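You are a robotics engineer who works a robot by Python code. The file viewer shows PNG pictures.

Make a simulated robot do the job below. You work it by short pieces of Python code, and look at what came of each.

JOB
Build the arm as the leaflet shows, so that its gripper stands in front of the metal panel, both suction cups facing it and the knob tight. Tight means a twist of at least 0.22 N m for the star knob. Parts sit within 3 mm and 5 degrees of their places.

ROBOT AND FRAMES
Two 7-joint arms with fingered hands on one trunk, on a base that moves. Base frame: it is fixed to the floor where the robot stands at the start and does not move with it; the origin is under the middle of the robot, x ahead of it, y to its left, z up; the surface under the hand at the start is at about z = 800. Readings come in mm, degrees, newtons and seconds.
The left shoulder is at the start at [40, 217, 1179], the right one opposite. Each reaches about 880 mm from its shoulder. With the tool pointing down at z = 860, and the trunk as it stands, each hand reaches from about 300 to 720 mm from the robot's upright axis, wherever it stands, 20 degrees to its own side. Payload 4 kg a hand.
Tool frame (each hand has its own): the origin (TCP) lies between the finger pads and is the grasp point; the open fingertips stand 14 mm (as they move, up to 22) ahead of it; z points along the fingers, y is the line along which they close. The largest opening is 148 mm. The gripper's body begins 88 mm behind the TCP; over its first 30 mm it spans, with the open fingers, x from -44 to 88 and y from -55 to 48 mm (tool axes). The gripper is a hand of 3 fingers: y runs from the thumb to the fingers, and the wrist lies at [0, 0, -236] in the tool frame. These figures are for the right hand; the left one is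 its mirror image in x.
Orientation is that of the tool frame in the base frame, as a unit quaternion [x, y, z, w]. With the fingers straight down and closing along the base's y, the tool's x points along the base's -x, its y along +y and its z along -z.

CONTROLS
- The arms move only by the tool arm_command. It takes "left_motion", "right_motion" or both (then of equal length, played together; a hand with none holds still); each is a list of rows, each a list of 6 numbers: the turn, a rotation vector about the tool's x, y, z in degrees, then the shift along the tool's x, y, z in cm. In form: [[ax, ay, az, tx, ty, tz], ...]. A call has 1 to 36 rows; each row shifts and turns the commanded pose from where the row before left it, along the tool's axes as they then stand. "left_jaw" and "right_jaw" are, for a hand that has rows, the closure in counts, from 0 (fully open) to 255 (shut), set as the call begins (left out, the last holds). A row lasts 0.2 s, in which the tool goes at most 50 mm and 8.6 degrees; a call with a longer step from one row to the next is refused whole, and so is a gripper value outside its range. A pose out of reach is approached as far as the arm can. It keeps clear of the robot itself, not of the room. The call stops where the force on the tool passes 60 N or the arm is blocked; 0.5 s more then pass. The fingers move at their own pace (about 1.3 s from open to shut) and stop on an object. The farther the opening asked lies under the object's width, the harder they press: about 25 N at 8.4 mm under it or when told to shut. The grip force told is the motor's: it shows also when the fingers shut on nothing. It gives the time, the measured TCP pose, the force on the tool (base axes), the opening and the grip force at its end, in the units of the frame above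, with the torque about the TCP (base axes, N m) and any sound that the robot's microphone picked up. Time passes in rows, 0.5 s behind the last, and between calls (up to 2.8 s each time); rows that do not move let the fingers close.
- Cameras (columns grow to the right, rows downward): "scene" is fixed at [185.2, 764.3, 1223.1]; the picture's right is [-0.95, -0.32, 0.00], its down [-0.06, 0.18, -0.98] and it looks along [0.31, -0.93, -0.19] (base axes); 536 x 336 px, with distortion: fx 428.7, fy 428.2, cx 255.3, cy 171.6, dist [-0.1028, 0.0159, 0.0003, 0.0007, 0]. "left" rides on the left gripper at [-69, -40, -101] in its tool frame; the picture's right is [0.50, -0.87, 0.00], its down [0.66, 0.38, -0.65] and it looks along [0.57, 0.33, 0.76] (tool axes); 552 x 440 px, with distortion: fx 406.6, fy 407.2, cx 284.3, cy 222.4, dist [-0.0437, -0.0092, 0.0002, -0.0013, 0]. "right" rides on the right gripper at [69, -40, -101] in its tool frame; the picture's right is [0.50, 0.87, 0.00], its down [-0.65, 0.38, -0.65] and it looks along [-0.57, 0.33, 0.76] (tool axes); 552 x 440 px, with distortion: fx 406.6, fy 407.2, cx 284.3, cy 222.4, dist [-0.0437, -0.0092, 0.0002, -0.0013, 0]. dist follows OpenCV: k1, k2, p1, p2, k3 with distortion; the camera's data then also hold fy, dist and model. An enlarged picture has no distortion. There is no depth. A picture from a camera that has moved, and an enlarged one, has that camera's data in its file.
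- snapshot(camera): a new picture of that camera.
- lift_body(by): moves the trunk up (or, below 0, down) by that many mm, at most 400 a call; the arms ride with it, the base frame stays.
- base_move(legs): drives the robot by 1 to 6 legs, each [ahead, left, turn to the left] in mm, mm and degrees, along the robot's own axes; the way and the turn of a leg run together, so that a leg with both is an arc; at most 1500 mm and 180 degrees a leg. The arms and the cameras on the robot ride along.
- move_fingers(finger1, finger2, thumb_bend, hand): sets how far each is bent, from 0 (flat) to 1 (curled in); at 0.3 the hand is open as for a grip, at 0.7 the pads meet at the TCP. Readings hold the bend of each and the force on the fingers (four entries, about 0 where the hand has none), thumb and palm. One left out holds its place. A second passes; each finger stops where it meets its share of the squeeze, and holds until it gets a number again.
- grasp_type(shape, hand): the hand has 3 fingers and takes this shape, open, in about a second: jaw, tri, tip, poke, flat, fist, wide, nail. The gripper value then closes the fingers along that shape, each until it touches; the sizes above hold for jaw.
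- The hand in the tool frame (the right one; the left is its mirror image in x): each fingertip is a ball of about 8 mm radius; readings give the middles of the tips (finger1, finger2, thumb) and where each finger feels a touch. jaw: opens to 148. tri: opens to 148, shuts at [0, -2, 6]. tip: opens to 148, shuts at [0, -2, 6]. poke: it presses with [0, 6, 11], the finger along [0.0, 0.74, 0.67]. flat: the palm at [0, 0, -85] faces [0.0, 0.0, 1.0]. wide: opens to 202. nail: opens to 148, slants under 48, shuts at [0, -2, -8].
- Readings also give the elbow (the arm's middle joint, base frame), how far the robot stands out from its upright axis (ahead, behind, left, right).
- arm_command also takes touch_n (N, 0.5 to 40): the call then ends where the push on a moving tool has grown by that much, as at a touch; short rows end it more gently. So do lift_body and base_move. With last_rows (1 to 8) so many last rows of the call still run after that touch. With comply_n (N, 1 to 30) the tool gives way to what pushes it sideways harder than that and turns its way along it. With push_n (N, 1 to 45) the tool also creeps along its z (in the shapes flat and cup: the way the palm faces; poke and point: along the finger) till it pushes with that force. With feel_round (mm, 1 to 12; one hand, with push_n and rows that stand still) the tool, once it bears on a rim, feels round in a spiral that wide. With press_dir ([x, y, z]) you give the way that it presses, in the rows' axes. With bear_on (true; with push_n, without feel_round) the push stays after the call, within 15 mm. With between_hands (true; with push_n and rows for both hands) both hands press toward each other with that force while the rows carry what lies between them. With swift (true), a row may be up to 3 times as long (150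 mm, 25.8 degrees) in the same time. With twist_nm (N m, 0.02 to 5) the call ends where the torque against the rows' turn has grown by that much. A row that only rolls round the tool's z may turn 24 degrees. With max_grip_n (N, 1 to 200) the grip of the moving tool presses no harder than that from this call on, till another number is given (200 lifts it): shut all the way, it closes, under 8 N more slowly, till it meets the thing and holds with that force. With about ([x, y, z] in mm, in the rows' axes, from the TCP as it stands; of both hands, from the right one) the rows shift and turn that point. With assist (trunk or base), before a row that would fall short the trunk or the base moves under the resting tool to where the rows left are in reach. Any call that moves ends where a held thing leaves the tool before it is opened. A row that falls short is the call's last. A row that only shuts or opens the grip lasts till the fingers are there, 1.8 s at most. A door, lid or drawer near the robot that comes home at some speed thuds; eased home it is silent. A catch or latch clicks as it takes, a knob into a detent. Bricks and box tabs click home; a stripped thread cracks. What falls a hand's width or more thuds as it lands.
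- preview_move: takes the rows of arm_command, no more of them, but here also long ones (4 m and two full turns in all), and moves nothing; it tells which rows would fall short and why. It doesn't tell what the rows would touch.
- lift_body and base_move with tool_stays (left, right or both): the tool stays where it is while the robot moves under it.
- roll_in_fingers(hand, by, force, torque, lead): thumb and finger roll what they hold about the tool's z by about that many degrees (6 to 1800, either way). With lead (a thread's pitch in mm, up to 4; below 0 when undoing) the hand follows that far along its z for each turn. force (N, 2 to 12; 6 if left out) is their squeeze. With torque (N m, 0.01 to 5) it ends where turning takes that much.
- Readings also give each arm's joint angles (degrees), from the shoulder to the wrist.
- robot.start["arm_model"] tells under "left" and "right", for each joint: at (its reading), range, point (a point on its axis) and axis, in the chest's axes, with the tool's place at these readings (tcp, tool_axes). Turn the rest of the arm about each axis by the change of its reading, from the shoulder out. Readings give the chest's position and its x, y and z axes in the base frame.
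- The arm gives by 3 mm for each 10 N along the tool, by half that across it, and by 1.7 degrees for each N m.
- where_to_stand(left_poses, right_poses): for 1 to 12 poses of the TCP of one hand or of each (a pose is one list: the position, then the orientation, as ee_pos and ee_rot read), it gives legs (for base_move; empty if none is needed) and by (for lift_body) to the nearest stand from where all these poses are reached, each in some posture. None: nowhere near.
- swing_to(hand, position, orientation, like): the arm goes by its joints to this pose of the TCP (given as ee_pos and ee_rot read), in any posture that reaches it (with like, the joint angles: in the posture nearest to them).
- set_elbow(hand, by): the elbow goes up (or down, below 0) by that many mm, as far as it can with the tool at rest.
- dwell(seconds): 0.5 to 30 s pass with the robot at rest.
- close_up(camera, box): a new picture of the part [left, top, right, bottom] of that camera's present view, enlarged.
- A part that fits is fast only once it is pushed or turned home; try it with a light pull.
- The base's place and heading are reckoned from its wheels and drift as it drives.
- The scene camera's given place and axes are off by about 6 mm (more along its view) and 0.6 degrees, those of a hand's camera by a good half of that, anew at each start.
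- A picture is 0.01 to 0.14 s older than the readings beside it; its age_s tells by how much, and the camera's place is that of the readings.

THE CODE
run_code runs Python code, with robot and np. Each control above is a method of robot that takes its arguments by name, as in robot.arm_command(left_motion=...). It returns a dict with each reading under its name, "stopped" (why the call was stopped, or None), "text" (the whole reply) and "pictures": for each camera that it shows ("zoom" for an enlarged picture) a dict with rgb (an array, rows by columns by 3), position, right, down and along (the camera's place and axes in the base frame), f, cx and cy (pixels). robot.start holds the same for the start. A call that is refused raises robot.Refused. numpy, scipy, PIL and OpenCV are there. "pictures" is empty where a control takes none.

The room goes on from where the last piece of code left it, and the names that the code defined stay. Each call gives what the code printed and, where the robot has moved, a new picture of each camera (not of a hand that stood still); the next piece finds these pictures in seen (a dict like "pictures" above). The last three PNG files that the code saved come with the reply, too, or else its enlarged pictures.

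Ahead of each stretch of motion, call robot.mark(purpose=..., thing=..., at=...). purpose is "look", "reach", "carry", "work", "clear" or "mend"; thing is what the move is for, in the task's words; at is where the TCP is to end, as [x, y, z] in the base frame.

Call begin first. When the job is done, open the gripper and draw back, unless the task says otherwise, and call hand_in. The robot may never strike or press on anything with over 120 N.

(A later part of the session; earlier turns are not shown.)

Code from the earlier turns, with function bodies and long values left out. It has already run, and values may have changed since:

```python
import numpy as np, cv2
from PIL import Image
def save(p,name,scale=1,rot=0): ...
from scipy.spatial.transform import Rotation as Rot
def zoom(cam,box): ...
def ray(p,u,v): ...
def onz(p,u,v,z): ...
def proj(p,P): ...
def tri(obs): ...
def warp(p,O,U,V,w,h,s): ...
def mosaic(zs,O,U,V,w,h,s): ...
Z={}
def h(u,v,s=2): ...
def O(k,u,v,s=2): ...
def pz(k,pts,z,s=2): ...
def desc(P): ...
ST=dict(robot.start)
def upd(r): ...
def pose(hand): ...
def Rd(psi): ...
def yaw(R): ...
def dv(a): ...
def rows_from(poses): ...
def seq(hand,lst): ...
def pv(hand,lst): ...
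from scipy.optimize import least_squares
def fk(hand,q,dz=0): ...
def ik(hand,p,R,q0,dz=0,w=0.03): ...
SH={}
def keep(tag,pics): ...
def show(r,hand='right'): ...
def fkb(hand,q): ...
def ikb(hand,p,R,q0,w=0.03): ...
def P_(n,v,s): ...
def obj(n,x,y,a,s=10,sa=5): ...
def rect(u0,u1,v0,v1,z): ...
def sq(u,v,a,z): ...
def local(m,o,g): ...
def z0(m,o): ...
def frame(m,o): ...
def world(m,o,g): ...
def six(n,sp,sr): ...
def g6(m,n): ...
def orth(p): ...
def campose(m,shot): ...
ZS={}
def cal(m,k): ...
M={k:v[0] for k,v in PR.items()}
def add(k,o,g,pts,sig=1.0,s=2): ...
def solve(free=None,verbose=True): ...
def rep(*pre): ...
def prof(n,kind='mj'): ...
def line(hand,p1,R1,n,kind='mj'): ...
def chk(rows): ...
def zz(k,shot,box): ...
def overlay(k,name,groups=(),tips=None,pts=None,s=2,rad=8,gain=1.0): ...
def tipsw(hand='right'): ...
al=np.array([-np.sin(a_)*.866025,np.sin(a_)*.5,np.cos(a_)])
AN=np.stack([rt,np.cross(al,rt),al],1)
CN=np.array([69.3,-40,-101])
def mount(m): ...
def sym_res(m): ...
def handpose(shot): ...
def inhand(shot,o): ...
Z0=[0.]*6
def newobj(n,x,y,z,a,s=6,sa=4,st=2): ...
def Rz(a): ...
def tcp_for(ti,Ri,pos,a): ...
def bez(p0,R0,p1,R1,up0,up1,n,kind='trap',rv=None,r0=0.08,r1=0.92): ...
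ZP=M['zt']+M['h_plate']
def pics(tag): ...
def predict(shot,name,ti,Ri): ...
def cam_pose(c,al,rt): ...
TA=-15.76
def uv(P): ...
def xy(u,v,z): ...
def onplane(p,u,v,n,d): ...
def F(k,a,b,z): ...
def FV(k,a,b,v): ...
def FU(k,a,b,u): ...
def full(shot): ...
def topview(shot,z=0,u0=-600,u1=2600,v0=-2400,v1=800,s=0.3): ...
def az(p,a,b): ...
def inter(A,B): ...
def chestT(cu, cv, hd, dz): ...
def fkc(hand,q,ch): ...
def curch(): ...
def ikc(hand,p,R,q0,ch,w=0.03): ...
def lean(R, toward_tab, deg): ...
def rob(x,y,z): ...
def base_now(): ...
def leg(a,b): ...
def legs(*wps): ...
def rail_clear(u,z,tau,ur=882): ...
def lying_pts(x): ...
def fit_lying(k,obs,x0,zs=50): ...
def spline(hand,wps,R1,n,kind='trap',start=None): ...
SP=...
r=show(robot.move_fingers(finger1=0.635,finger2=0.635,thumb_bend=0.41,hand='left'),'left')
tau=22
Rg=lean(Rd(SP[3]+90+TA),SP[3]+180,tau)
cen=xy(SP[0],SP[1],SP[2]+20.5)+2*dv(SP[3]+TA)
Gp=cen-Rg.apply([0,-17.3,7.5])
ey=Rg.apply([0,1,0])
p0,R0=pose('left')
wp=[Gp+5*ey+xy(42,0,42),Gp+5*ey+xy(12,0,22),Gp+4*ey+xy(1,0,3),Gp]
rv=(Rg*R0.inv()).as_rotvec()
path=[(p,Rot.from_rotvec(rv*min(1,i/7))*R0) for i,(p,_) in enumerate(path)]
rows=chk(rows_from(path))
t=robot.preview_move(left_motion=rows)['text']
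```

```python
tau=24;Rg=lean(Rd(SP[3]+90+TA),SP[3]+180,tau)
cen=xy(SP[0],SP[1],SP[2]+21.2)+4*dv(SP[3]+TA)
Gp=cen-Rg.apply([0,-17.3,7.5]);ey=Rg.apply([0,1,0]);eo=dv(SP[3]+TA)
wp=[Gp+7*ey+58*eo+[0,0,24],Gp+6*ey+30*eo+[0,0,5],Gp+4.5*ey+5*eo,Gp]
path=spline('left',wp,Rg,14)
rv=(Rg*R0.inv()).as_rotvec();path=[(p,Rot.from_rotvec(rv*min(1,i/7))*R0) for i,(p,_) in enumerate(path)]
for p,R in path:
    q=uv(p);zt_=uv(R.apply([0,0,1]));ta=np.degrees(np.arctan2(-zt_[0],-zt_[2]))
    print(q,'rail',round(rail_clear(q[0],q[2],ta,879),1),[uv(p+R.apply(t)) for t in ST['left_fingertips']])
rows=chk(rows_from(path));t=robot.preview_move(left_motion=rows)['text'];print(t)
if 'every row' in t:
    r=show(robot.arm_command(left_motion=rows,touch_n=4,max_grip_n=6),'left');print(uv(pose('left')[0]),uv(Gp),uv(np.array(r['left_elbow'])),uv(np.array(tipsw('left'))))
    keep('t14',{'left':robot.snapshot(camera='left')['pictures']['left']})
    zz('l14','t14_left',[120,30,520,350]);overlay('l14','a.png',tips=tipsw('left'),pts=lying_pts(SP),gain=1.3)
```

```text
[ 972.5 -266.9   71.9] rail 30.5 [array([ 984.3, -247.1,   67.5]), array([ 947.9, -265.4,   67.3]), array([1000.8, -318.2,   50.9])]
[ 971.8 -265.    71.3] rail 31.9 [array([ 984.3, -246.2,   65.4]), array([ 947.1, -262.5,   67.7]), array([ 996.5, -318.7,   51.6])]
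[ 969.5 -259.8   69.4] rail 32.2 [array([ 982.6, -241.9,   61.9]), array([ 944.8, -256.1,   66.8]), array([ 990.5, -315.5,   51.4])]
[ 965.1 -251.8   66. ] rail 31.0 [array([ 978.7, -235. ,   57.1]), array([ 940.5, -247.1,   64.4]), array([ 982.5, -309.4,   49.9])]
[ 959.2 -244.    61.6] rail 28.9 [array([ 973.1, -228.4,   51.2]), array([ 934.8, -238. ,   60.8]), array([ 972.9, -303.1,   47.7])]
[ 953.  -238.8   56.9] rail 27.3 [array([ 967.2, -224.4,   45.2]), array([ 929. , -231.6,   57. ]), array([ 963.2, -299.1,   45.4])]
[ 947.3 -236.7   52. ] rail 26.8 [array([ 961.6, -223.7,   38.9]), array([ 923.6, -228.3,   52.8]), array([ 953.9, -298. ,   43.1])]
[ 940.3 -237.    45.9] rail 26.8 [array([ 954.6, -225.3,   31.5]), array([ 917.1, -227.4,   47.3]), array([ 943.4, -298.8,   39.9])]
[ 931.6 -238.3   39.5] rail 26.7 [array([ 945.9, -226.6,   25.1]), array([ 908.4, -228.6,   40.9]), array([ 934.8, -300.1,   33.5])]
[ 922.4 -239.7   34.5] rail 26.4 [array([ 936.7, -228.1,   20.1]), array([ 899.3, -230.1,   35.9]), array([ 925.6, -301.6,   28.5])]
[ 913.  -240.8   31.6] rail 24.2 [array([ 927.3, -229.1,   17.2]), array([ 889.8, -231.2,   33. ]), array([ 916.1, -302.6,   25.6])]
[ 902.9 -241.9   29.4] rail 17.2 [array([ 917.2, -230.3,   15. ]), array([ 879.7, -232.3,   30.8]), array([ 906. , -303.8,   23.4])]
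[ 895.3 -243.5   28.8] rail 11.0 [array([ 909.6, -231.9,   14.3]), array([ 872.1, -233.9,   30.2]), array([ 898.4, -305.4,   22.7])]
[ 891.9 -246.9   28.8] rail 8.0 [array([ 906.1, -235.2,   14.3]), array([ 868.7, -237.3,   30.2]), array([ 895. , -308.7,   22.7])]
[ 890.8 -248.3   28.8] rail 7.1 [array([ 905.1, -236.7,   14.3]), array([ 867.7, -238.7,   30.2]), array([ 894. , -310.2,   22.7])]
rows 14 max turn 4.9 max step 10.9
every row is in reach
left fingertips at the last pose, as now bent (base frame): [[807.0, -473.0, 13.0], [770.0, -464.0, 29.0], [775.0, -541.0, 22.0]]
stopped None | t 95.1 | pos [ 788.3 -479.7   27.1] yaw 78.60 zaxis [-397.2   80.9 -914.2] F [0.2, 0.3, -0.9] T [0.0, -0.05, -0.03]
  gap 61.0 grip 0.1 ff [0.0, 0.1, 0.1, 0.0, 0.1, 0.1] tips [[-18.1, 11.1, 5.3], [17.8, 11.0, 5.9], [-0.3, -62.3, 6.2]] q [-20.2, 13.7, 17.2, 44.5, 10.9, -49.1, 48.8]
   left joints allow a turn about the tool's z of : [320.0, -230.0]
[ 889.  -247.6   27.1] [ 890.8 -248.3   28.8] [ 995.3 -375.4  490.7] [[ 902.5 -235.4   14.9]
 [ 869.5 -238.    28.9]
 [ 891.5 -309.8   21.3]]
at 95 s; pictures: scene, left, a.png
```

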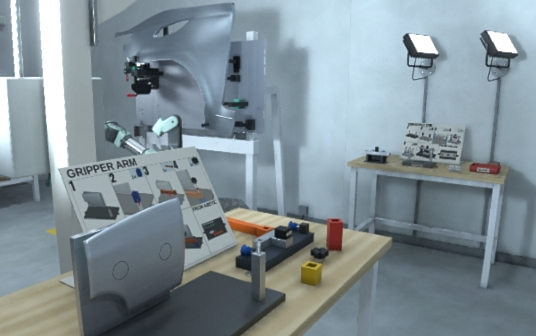

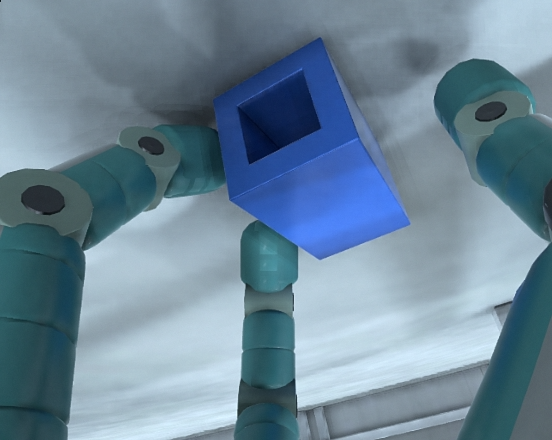

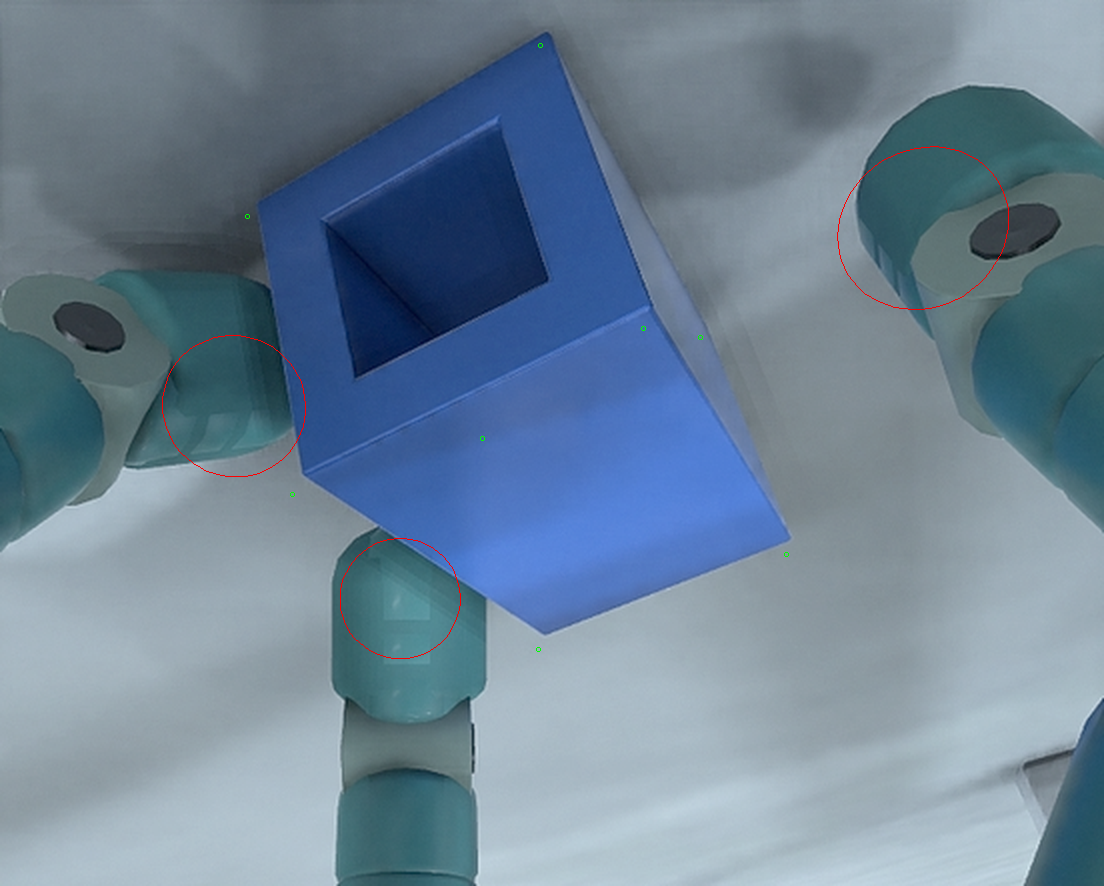

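```python
r=show(robot.move_fingers(thumb_bend=0.58,hand='left'),'left');print(r['left_bend'])
r=show(robot.dwell(seconds=1.5),'left');print(r['left_bend'])
keep('t15',{'left':robot.snapshot(camera='left')['pictures']['left']})
zz('l15','t15_left',[120,10,520,330]);overlay('l15','a.png',tips=tipsw('left'),gain=1.3)
```

```text
stopped None | t 96.4 | pos [ 788.3 -479.9   27.1] yaw 78.60 zaxis [-397.2   80.9 -914.2] F [0.5, -0.8, 0.1] T [-0.02, -0.01, 0.0]
  gap 38.4 grip 1.4 ff [0.6, 0.5, 0.0, 0.1, 1.8, 0.0] tips [[-18.1, 11.1, 5.3], [17.8, 11.0, 5.9], [0.1, -39.5, 6.8]] q [-20.2, 13.7, 17.2, 44.5, 10.9, -49.1, 48.8]
   left_mean force : [0.04, -0.37, -0.04]
   left_touch : [[-19.0, 4.4, 5.7], [18.4, 4.3, 5.8], [0.2, -32.1, 5.4]]
   right_mean force : [-0.02, -0.05, 0.11]
[0.63, 0.63, 0.54]
stopped None | t 97.9 | pos [ 788.5 -479.3   27.3] yaw 78.60 zaxis [-397.2   80.9 -914.2] F [-0.3, 0.3, 0.3] T [-0.02, 0.01, 0.02]
  gap 37.1 grip 3.1 ff [2.0, 1.1, 0.1, 0.1, 2.9, 0.1] tips [[-18.4, 9.9, 6.2], [18.8, 10.1, 6.3], [-0.2, -38.7, 7.1]] q [-20.2, 13.7, 17.2, 44.6, 10.9, -49.3, 48.8]
   left_mean force : [0.02, -0.03, 0.11]
   left_touch : [[-18.7, 3.4, 6.2], [18.9, 3.4, 6.2], [0.0, -32.7, 6.3]]
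   right_mean force : [-0.05, -0.1, -0.02]
[0.63, 0.63, 0.54]
at 98 s; pictures: scene, left, a.png
```

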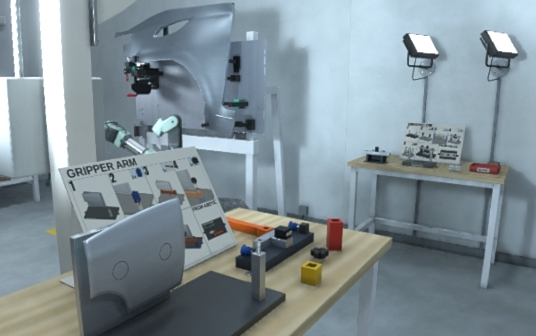

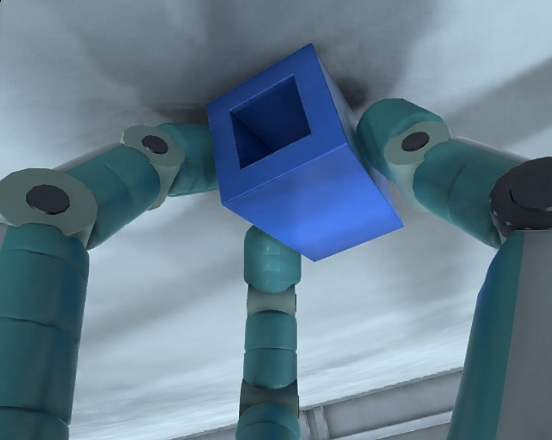

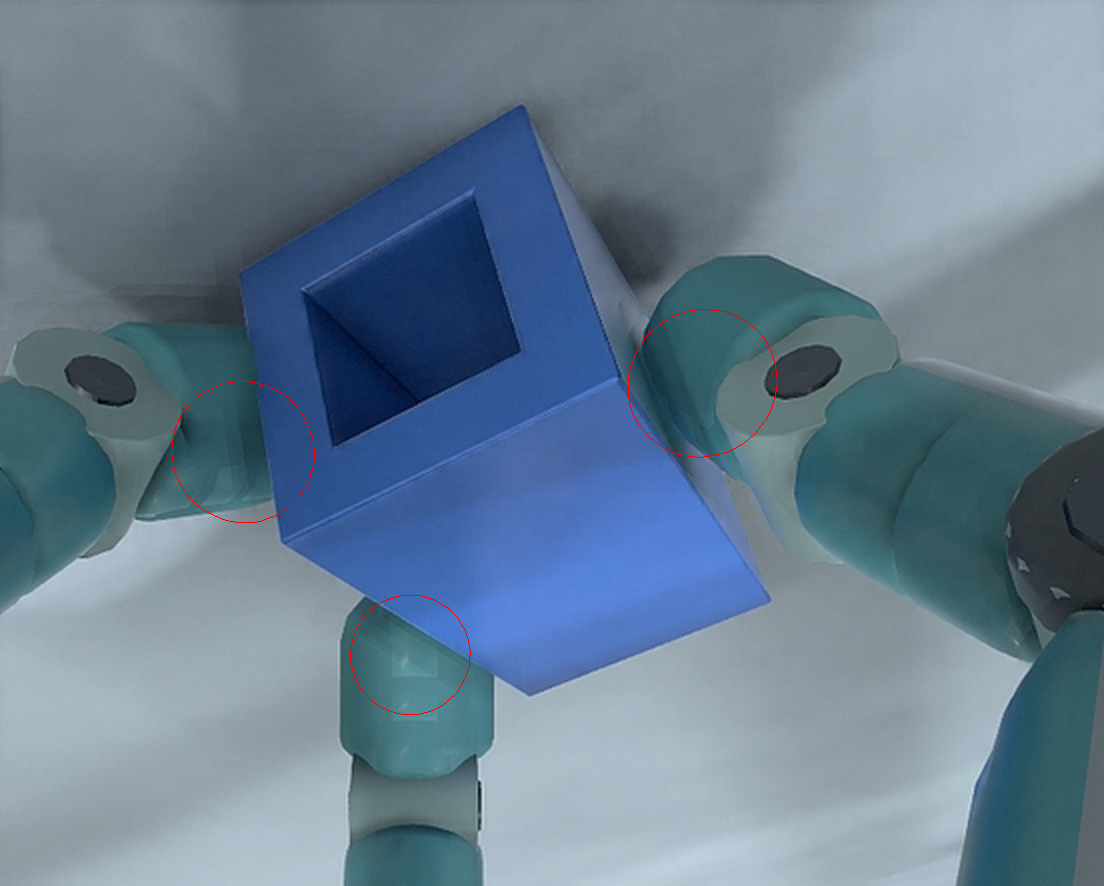

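```python
r=show(robot.arm_command(left_motion=[Z0],max_grip_n=12),'left');print(r['left_bend'])
r=show(robot.move_fingers(thumb_bend=0.62,hand='left'),'left');print(r['left_bend'])
r=show(robot.dwell(seconds=1.5),'left');print(r['left_bend'])
keep('t16',{'left':robot.snapshot(camera='left')['pictures']['left']})
zz('l16','t16_left',[120,10,520,330]);overlay('l16','a.png',tips=tipsw('left'),gain=1.3)
```

```text
stopped None | t 98.6 | pos [ 788.3 -479.8   27.3] yaw 78.63 zaxis [-397.4   79.  -914.2] F [0.2, -0.4, 0.8] T [0.01, -0.02, -0.03]
  gap 38.4 grip 1.8 ff [0.5, 0.5, 0.0, 0.1, 1.5, 0.0] tips [[-19.0, 12.0, 4.4], [17.2, 11.2, 6.1], [0.1, -37.7, 6.2]] q [-20.2, 13.7, 17.2, 44.6, 10.9, -49.2, 48.8]
   left_mean force : [-0.25, -0.22, -0.13]
   left_touch : [[-17.9, 5.1, 4.9], [17.3, 4.8, 5.7], [0.1, -31.0, 6.3]]
   right_mean force : [-0.07, 0.02, 0.18]
   left joints allow a turn about the tool's z of : [320.0, -230.0]
[0.63, 0.63, 0.54]
stopped None | t 99.6 | pos [ 789.  -480.3   28.9] yaw 78.63 zaxis [-401.    79.3 -912.7] F [0.3, 0.7, 0.7] T [-0.09, -0.01, 0.04]
  gap 36.3 grip 6.5 ff [3.6, 3.1, 0.0, 0.0, 6.2, 0.0] tips [[-19.2, 11.0, 6.6], [17.7, 9.8, 6.3], [0.4, -38.0, 8.5]] q [-20.2, 13.8, 17.3, 44.8, 11.1, -49.6, 48.8]
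   left_mean force : [0.53, -0.23, 1.79]
   left_touch : [[-19.2, 4.3, 5.8], [18.0, 4.8, 5.7], [0.1, -31.4, 8.1]]
   right_mean force : [0.07, 0.02, 0.15]
[0.63, 0.63, 0.57]
stopped None | t 101.1 | pos [ 789.  -480.5   28.8] yaw 78.47 zaxis [-396.9   83.3 -914.1] F [0.6, -0.1, 2.1] T [-0.05, 0.02, 0.04]
  gap 36.5 grip 6.0 ff [3.6, 3.4, 0.0, 0.1, 6.0, 0.0] tips [[-19.2, 11.0, 6.6], [17.7, 9.8, 6.3], [0.4, -38.0, 8.5]] q [-20.2, 13.8, 17.3, 44.7, 11.2, -49.5, 48.8]
   left_mean force : [0.5, 0.78, 1.72]
   left_touch : [[-19.3, 4.6, 5.5], [17.9, 4.0, 5.6], [-0.5, -32.7, 8.3]]
   right_mean force : [0.21, 0.15, -0.02]
[0.63, 0.63, 0.57]
at 101 s; pictures: scene, a.png
```

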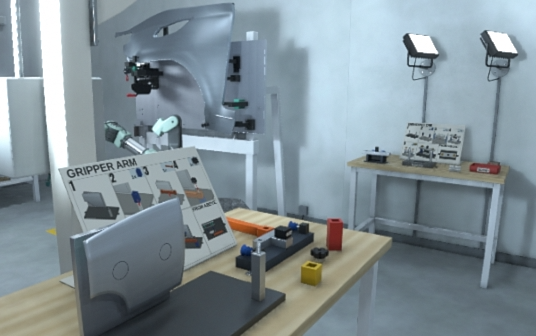

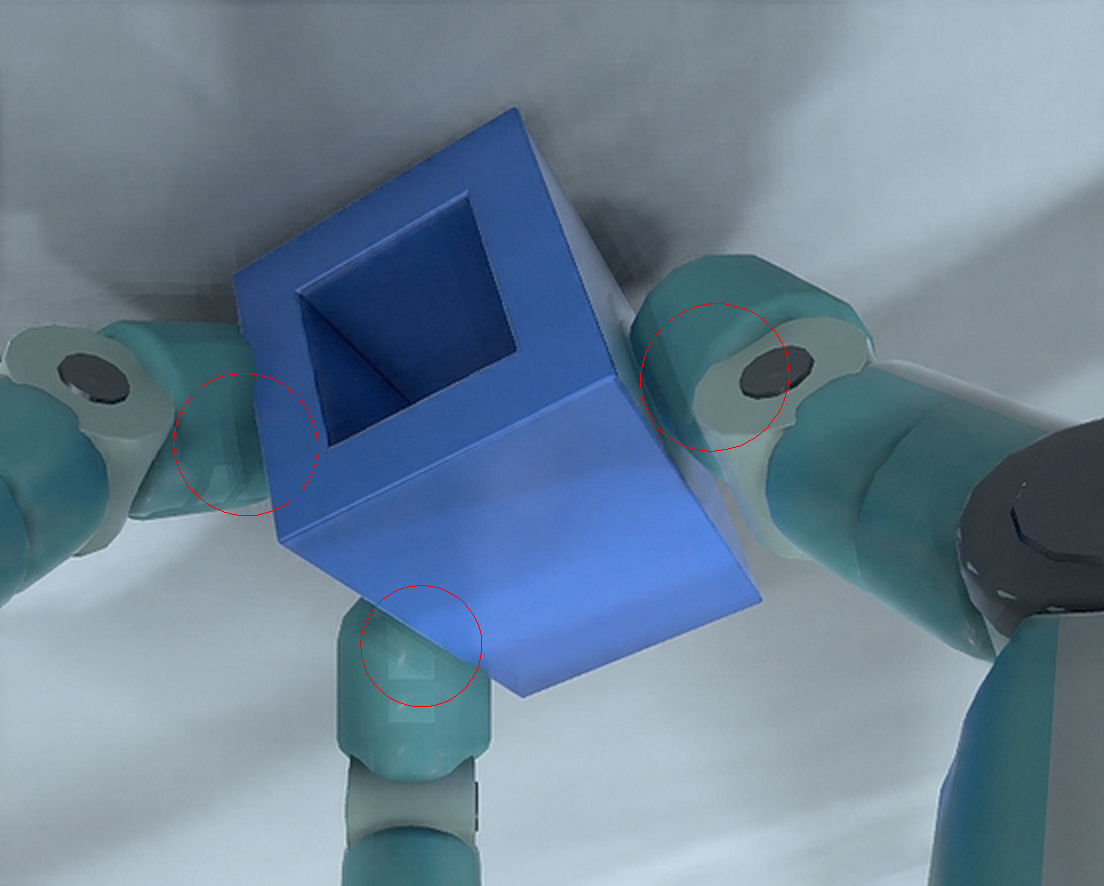

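```python
p0,R0=pose('left')
path=spline('left',[p0+xy(4,0,6),p0+xy(25,2,12),p0+xy(55,5,18)],R0,7)
rows=chk(rows_from(path))
r=show(robot.arm_command(left_motion=rows+[Z0]*3),'left');print(r['left_bend'])
keep('t17',{'left':robot.snapshot(camera='left')['pictures']['left']})
zz('l17','t17_left',[120,10,520,330]);overlay('l17','a.png',tips=tipsw('left'),gain=1.3)
```

```text
rows 7 max turn 0.0 max step 11.5
stopped None | t 103.1 | pos [ 842.2 -490.5   45.8] yaw 78.47 zaxis [-396.9   83.3 -914.1] F [0.5, -0.2, -1.9] T [0.0, -0.01, 0.0]
  gap 36.4 grip 6.0 ff [3.1, 2.8, 0.0, 0.1, 5.9, 0.0] tips [[-19.5, 8.7, 6.7], [17.7, 9.8, 6.3], [0.2, -38.6, 8.3]] q [-21.2, 8.6, 19.3, 58.5, 9.8, -62.9, 53.6]
   left_mean force : [-0.04, -0.12, -1.44]
   left_touch : [[-19.3, 3.0, 6.1], [17.4, 4.4, 6.6], [-0.1, -32.2, 8.5]]
   right_mean force : [0.06, 0.08, -0.28]
   left joints allow a turn about the tool's z of : [320.0, -60.0]
[0.63, 0.63, 0.57]
at 103 s; pictures: scene, left, a.png
```

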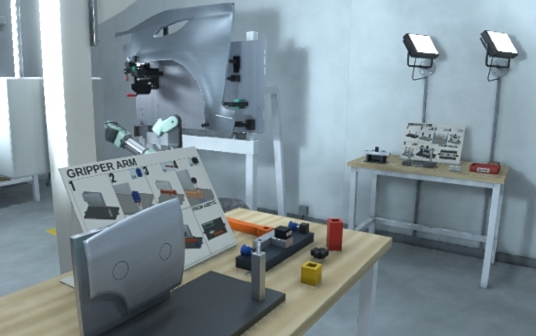

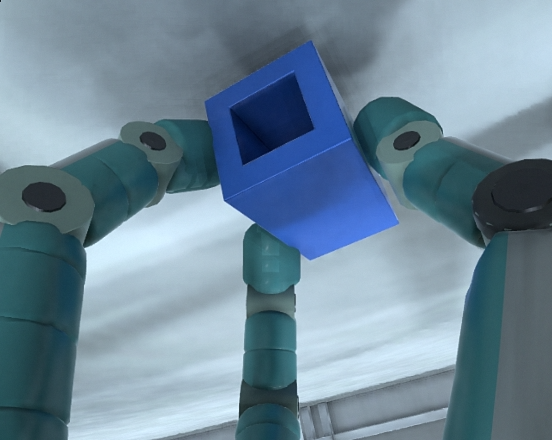

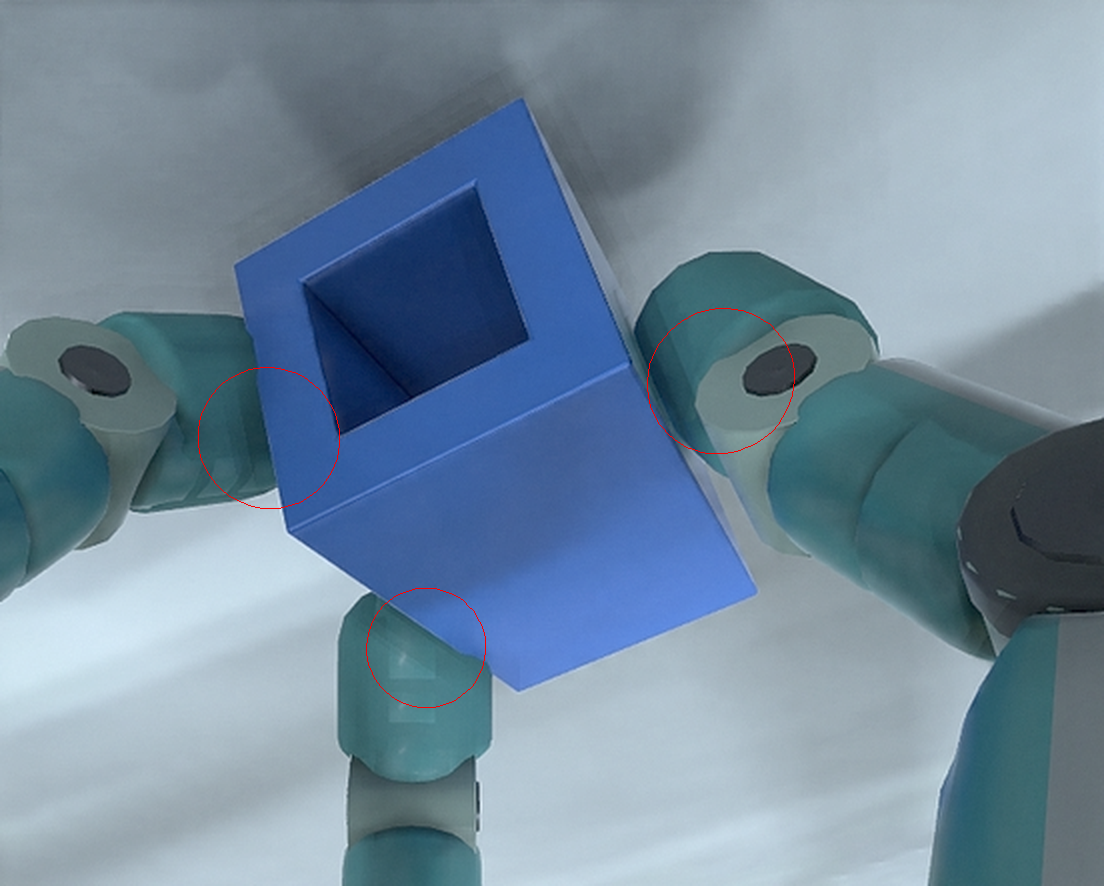

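```python
b=base_now()
r=robot.base_move(legs=legs([1400,-720,b[2]+10]));show(r,'left');print(base_now(),uv(pose('left')[0]))
keep('t18',{'left':robot.snapshot(camera='left')['pictures']['left']})
zz('l18','t18_left',[120,10,520,330])
def edges2(k1,k2,name):
    a=cv2.Canny(cv2.GaussianBlur(np.asarray(Z[k1]['rgb']).astype(np.uint8),(3,3),0),25,60);b_=np.asarray(Z[k2]['rgb']).astype(np.uint8).copy()
    b_=cv2.resize(b_,None,fx=2,fy=2,interpolation=cv2.INTER_CUBIC);ys,xs=np.nonzero(a);b_[ys*2,xs*2]=(255,255,0);Image.fromarray(b_).save(name)
edges2('l17','l18','a.png')
```

```text
stopped None | t 105.1 | pos [ 873.5 -731.4   45.3] yaw 88.34 zaxis [-408.5   13.7 -912.6] F [0.6, -0.8, -2.3] T [0.02, 0.0, 0.02]
  gap 36.4 grip 6.1 ff [2.9, 2.9, 0.0, 0.0, 6.2, 0.0] tips [[-20.1, 9.4, 6.2], [17.7, 9.8, 6.3], [0.2, -38.6, 8.3]] q [-21.3, 8.6, 19.3, 58.7, 9.9, -63.0, 53.5]
   left_touch : [[-18.9, 3.4, 6.8], [18.6, 3.0, 5.5], [0.2, -33.0, 7.9]]
[1404.4 -725.    55.4] [1039.3 -466.7   45.3]
at 105 s; pictures: scene, right, left, a.png
```

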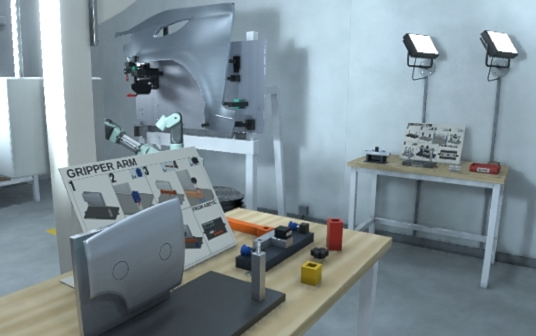

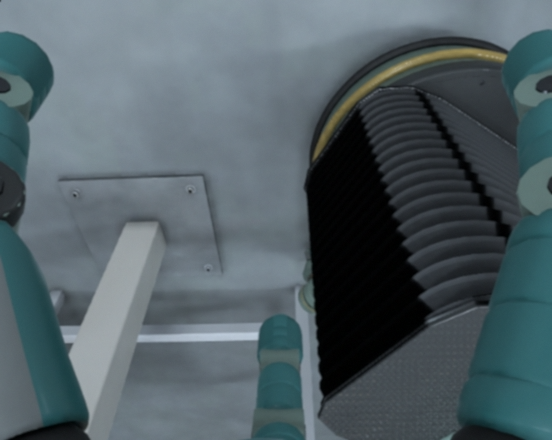

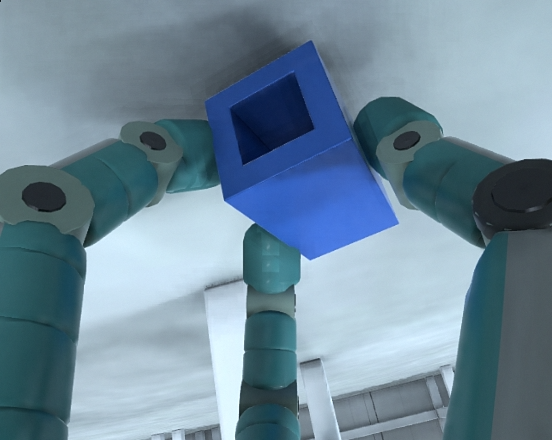

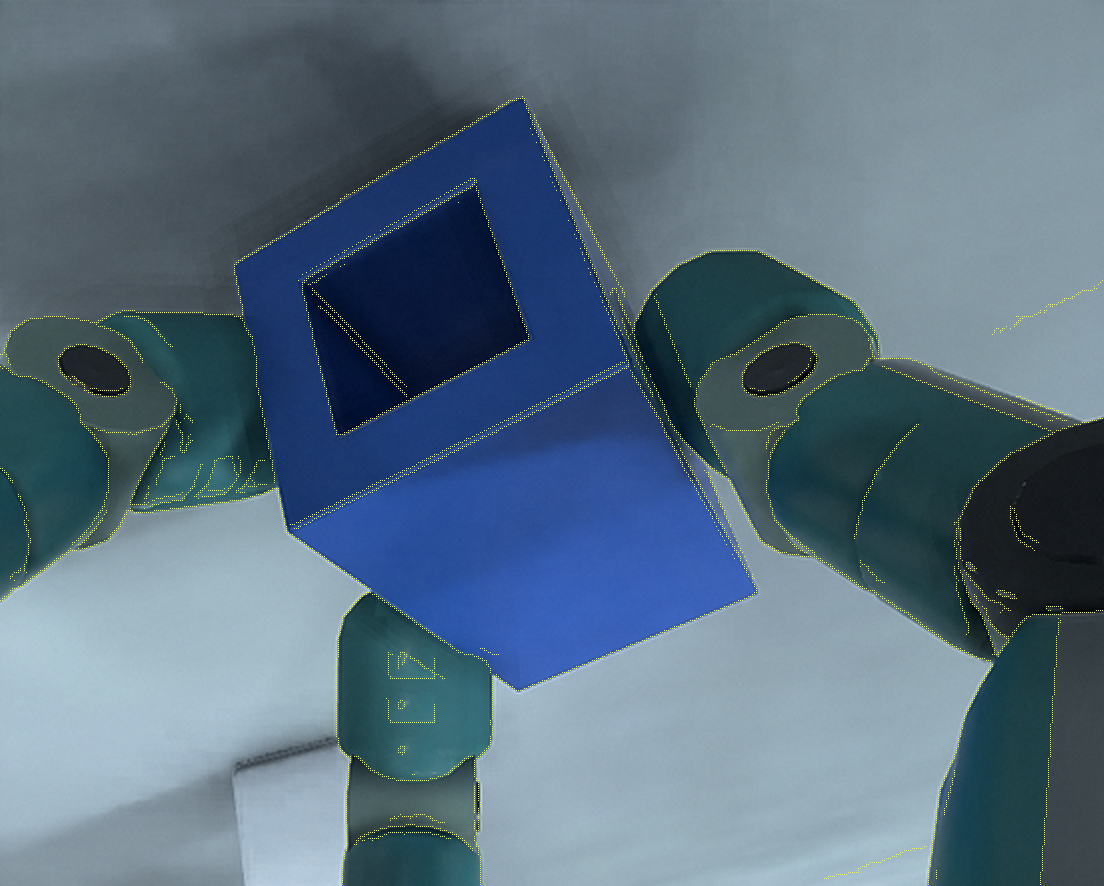

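```python
robot.mark(purpose='mend',thing='blue spacer',at=[423.,17.,990.])
r=show(robot.lift_body(by=348),'left')
if r['stopped'] is None:
    L=legs([1250,-850,74],[110,-830,74]);print(L)
    r=robot.base_move(legs=L);show(r,'left');print(base_now(),uv(pose('left')[0]),uv(pose('right')[0]))
```

```text
stopped None | t 110.1 | pos [ 872.8 -731.6  391.6] yaw 88.34 zaxis [-408.5   13.7 -912.6] F [1.6, -0.4, -1.0] T [0.02, 0.01, -0.03]
  gap 36.4 grip 6.4 ff [3.0, 2.9, 0.1, 0.1, 6.0, 0.1] tips [[-20.1, 9.4, 6.2], [17.7, 9.8, 6.3], [0.2, -38.6, 8.3]] q [-21.8, 8.5, 19.3, 59.9, 10.3, -63.7, 53.7]
   left_touch : [[-19.1, 2.1, 5.7], [18.4, 4.0, 6.7], [-0.1, -32.6, 8.1]]
[[-179.81769480909185, 86.50191726969751, 18.64], [-295.0013517126127, 1101.3510804860234, 0.0]]
stopped None | t 117.2 | pos [-489.6 -579.7  392. ] yaw 105.96 zaxis [-389.6 -110.  -914.4] F [-0.3, 0.2, -1.8] T [0.04, 0.02, 0.01]
  gap 36.4 grip 6.1 ff [3.0, 2.9, 0.1, 0.0, 5.9, 0.0] tips [[-20.1, 9.4, 6.2], [17.7, 9.8, 6.3], [0.2, -38.6, 8.3]] q [-21.8, 8.4, 19.4, 59.9, 10.3, -63.9, 53.7]
   left_touch : [[-19.5, 3.5, 6.0], [17.9, 3.9, 6.5], [-0.2, -32.6, 7.7]]
[ 108.2 -821.3   73. ] [-313.7 -690.9  392. ] [ 447.6 -397.2 1151.6]
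at 117 s; pictures: scene, right, left
```

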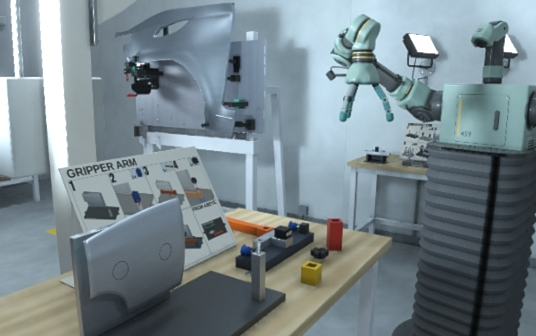

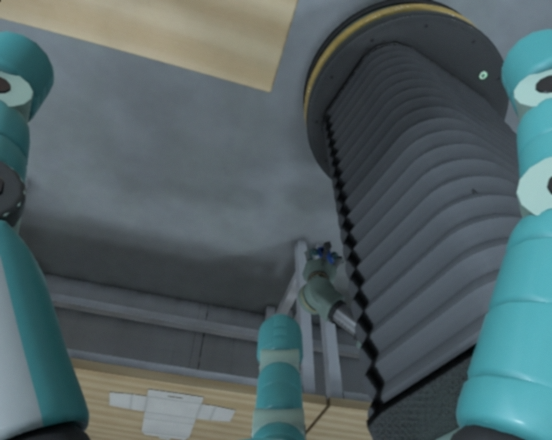

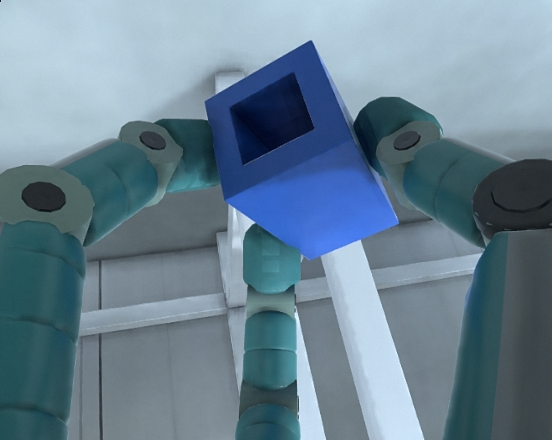

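```python
keep('t19',seen)
zz('r19','t19_right',[20,0,320,110]);save(Z['r19'],'a.png',2)
zz('l19','t19_left',[170,25,450,275]);save(Z['l19'],'b.png',2)
p19=full('t19_right');print('bench legs',uv(onz(p19,301,241,0)))
```

```text
bench legs [-610.6 -717.8    0. ]
at 117 s; pictures: a.png, b.png
```

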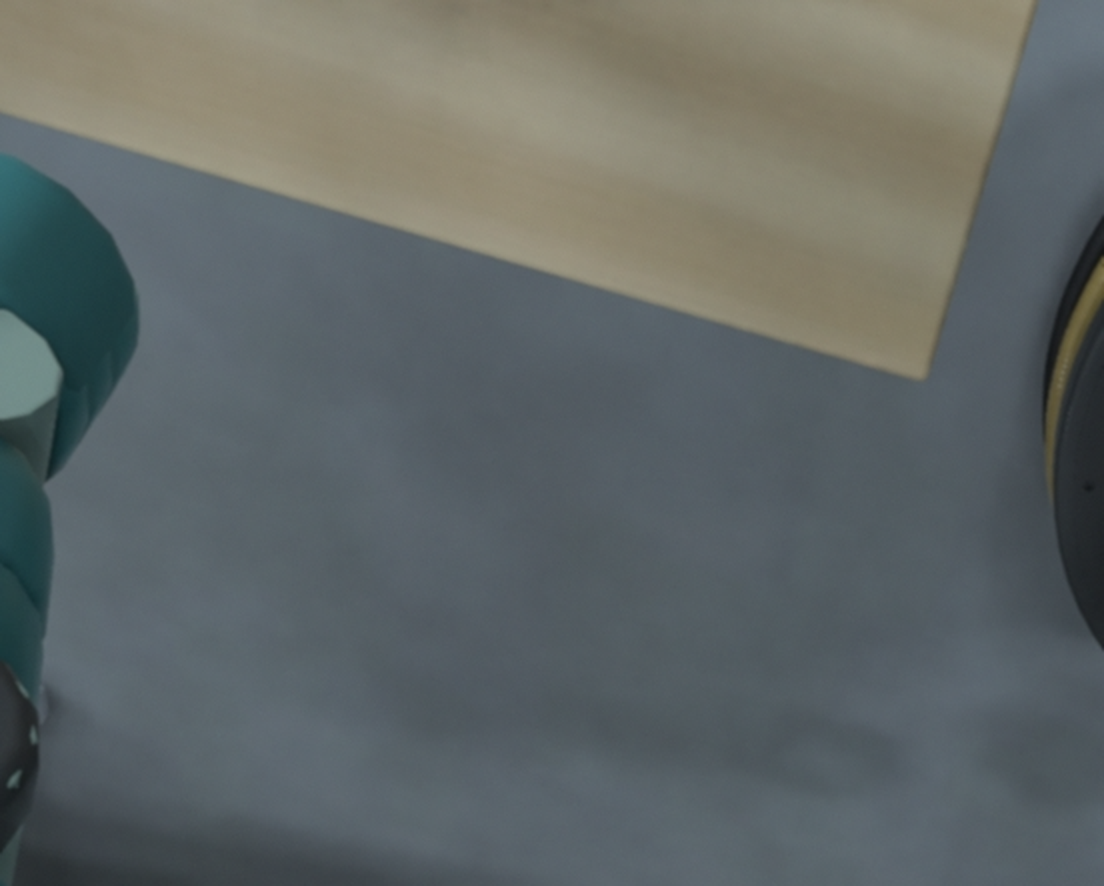

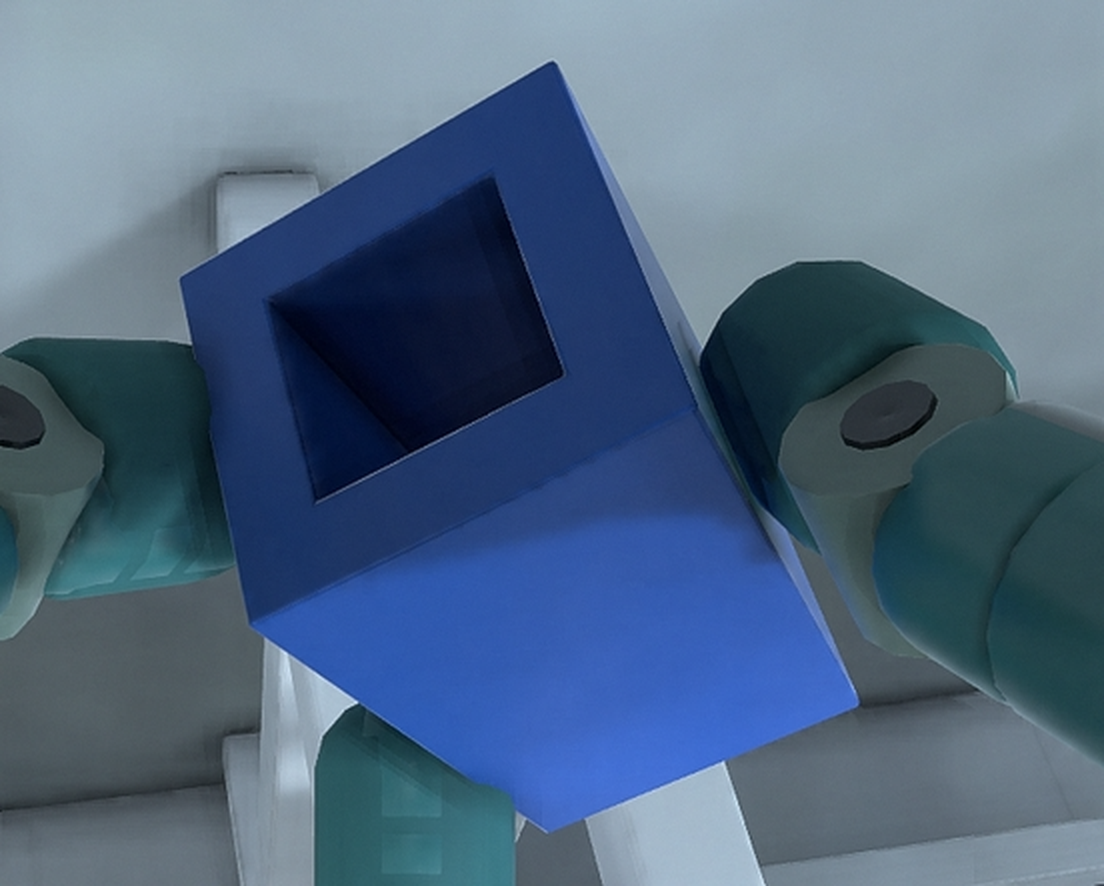

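```python
A_=F('r19',927,380,799.3);B_=F('r19',0,112,799.3);C_=F('r19',1037,0,799.3)
da=np.degrees(np.arctan2(B_[1]-A_[1],B_[0]-A_[0]))-90;print(A_,da,np.degrees(np.arctan2(C_[1]-A_[1],C_[0]-A_[0])))
rtL=np.array([.5,-.866025,0]);alL=al*[-1,1,1];ANL=np.stack([rtL,np.cross(alL,rtL),alL],1);CNL=CN*[-1,1,1]
def mount(m,cam='right'):
    dp,dR=g6(m,cam);c,A=(CN,AN) if cam=='right' else (CNL,ANL);return c+A@dp,A@dR
def handpose(shot):
    c,A=campose(M,shot);cm,Am=mount(M,SH[shot]['cam']);R=A@Am.T;return c-R@cm,Rot.from_matrix(R)
def pnp_hand(k,o,obs,t0,R0):
    cam=SH[ZS[k]]['cam'];c,A=mount(M,cam);p=dict(Z[k]);p.update(position=c,right=A[:,0],down=A[:,1],along=A[:,2])
    def f(x):
        R=Rot.from_rotvec(x[3:],degrees=True)*R0
        return np.ravel([proj(p,R.apply(local(M,o,g)[i])+x[:3])-h(a,b) for g,i,a,b in obs])
    s=least_squares(f,np.r_[t0,0,0,0]);print('pnp',s.x,'rms',np.sqrt((s.fun**2).mean()).round(2))
    return s.x[:3],Rot.from_rotvec(s.x[3:],degrees=True)*R0
t_=np.radians(24);oz=np.array([-np.cos(t_),0,-np.sin(t_)]);ox=np.array([0,1.,0]);Ri0=Rot.from_matrix(np.stack([ox,np.cross(oz,ox),oz],1))
ti,Ri=pnp_hand('l19','blue',[('top',2,248,624),('top',3,697,407),('top',0,555,60),('top',1,179,280),('bot',2,549,833),('bot',3,859,705),('hole',2,315,503),('hole',3,567,374),('hole',0,493,173),('hole',1,266,298)],np.array([0,-15,7.])-32*oz,Ri0)
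Hp,HR=tcp_for(ti,Ri,[M['post_x'],M['post_y'],ZP+118+12],M['post_a']);print(uv(Hp),uv(HR.as_matrix().T))
ch=chestT(-11.6,24.3,33.9,0)
for q0_ in ([60,30,-60,70,60,-80,0],[60,30,-60,70,-120,80,0],[30,30,-20,70,0,-80,90],[30,30,-20,70,90,-80,-90]):
    for dz in (0,-120):
        q_,e,pts=ikc('left',Hp+[0,0,dz],HR,np.array(q0_,float),ch);print(q_,round(e,1),'el',uv(pts[3]),'wr',uv(pts[5]))
```

```text
[ 336.3 -410.6  799.3] -3.9025018408240157 -3.9181905045490426
pnp [ 27.3 -13.1  25.4  -2.5  -0.5   1.1] rms 0.64
[417.3 142.9 979.8] [[-0.   0.4 -0.9]
 [ 1.  -0.  -0. ]
 [-0.  -0.9 -0.4]]
[ 64.1   8.7 -63.5  74.1 148.  -93.4  49.8] 0.0 el [ 163.4  436.7 1032.7] wr [ 427.5  357.2 1077.3]
[ 52.5   4.1 -59.4  61.1 140.3 -99.   38. ] 0.0 el [150.9 394.3 969.6] wr [427.5 357.3 957.3]
[ 71.1  11.2 -76.7  74.2 -72.   83.5 172. ] 0.1 el [ 165.9  454.9 1068.9] wr [ 427.5  357.3 1077.3]
[  46.5   -0.7  -43.5   61.2 -121.2  112.4  153.1] 0.0 el [148.4 361.9 944.8] wr [427.5 357.2 957.3]
[  52.    -1.4  -36.9   74.2  138.4 -120.1   69.3] 0.0 el [168.  373.2 975. ] wr [ 427.5  357.2 1077.3]
[  42.    -6.9  -28.2   61.1  126.7 -127.6   55.1] 0.0 el [151.5 324.3 929.8] wr [427.5 357.2 957.3]
[ 67.7  10.2 -70.4  74.1 152.  -88.   44.8] 0.0 el [ 164.4  447.4 1051.2] wr [ 427.5  357.3 1077.2]
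[ 54.6   5.2 -64.3  61.1 143.3 -95.2  35.2] 0.0 el [152.7 402.6 978.8] wr [427.5 357.3 957.2]
at 117 s; pictures: none, as the robot has not moved
```

```python
def ref2odo(u,v,hd):
    q=Rz(da).apply([u-300,v+410.4,0]);return [q[0]+A_[0],q[1]+A_[1],hd+da]
L=legs(ref2odo(-45,-620,35),ref2odo(-20,24,34));print(L)
r=robot.base_move(legs=L);show(r,'left');print(base_now(),uv(pose('left')[0]),uv(pose('right')[0]))
```

```text
[[99.32912976612029, 246.71668998227693, -41.862501840824024], [385.3736625903002, 516.5836662071366, -1.0]]
stopped None | t 123.2 | pos [-40.8 466.6 392.5] yaw 62.78 zaxis [-361.   187.9 -913.4] F [0.3, 0.8, -0.6] T [-0.01, -0.01, -0.01]
  gap 36.4 grip 5.4 ff [2.9, 2.9, 0.0, 0.0, 5.7, 0.1] tips [[-20.1, 9.4, 6.2], [17.7, 9.8, 6.3], [0.2, -38.6, 8.3]] q [-21.8, 8.5, 19.4, 59.9, 10.3, -63.9, 53.7]
   left_touch : [[-20.7, 3.2, 6.3], [19.6, 4.0, 6.1], [0.5, -32.4, 7.7]]
[54.2 51.6 29.9] [-166.   438.   392.5] [ 589.7  131.8 1151.7]
at 123 s; pictures: scene, right, left
```

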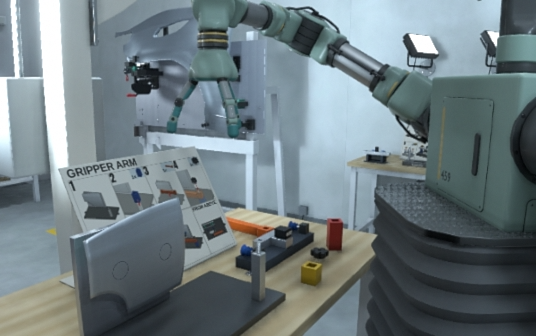

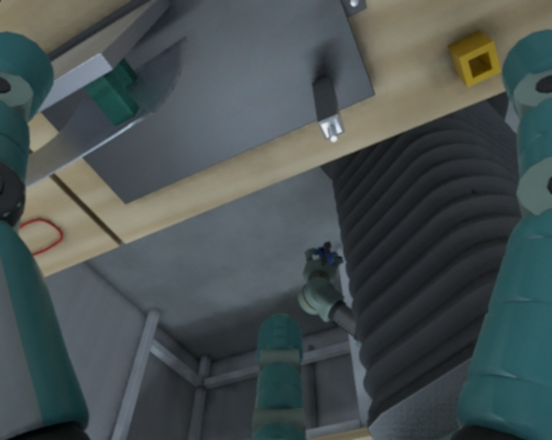

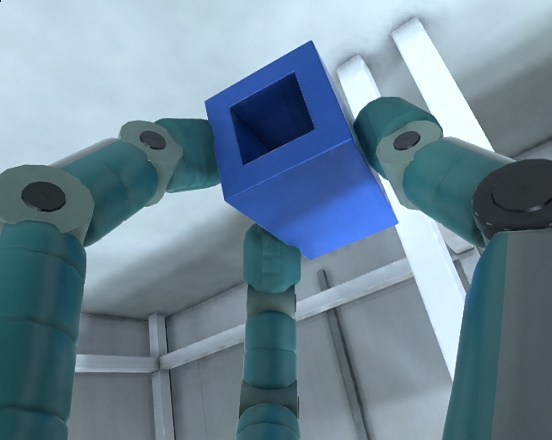

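```python
keep('u0',seen)
P_('o2_x',0,200);P_('o2_y',0,200);P_('o2_a',4,10)
def o2(m=None):
    m=m or M;return Rz(m['o2_a']),np.array([m['o2_x'],m['o2_y'],0])
def campose(m,shot):
    s=SH[shot];cam=s['cam']
    if 'A' not in s: s['A']=orth(s['p'])
    A=s['A'];c=np.array(s['p']['position'],float)
    if cam!='scene' and shot+'_p0' in m:
        dp,dR=g6(m,shot);c=c+A@dp;A=A@dR
    dp,dR=g6(m,cam);c=c+A@dp;A=A@dR
    if cam!='scene' and shot[:3]=='t0_' or cam!='scene' and shot[0]=='u':
        n='odo' if shot[0]=='t' else 'o2';a=np.radians(m[n+'_a']);Rz_=np.array([[np.cos(a),-np.sin(a),0],[np.sin(a),np.cos(a),0],[0,0,1]])
        c=Rz_@c+[m[n+'_x'],m[n+'_y'],0];A=Rz_@A
    return c,A
stud=onz(SH['u0_right']['p'],333,138,932);t=np.array([M['post_x'],M['post_y'],932])-Rz(4).apply(stud);M['o2_x'],M['o2_y'],M['o2_a']=t[0],t[1],4.
gr=[('post','top'),('post','bot'),('post','stud'),('post','ptop'),('yel','top'),('yel','bot')]
zz('ru0a','u0_right',[270,55,400,155]);overlay('ru0a','a.png',gr)
zz('ru0b','u0_right',[420,15,530,100]);overlay('ru0b','b.png',gr)
zz('ru0c','u0_right',[70,140,190,250]);overlay('ru0c','c.png',gr)
```

```text
at 123 s; pictures: a.png, b.png, c.png
```

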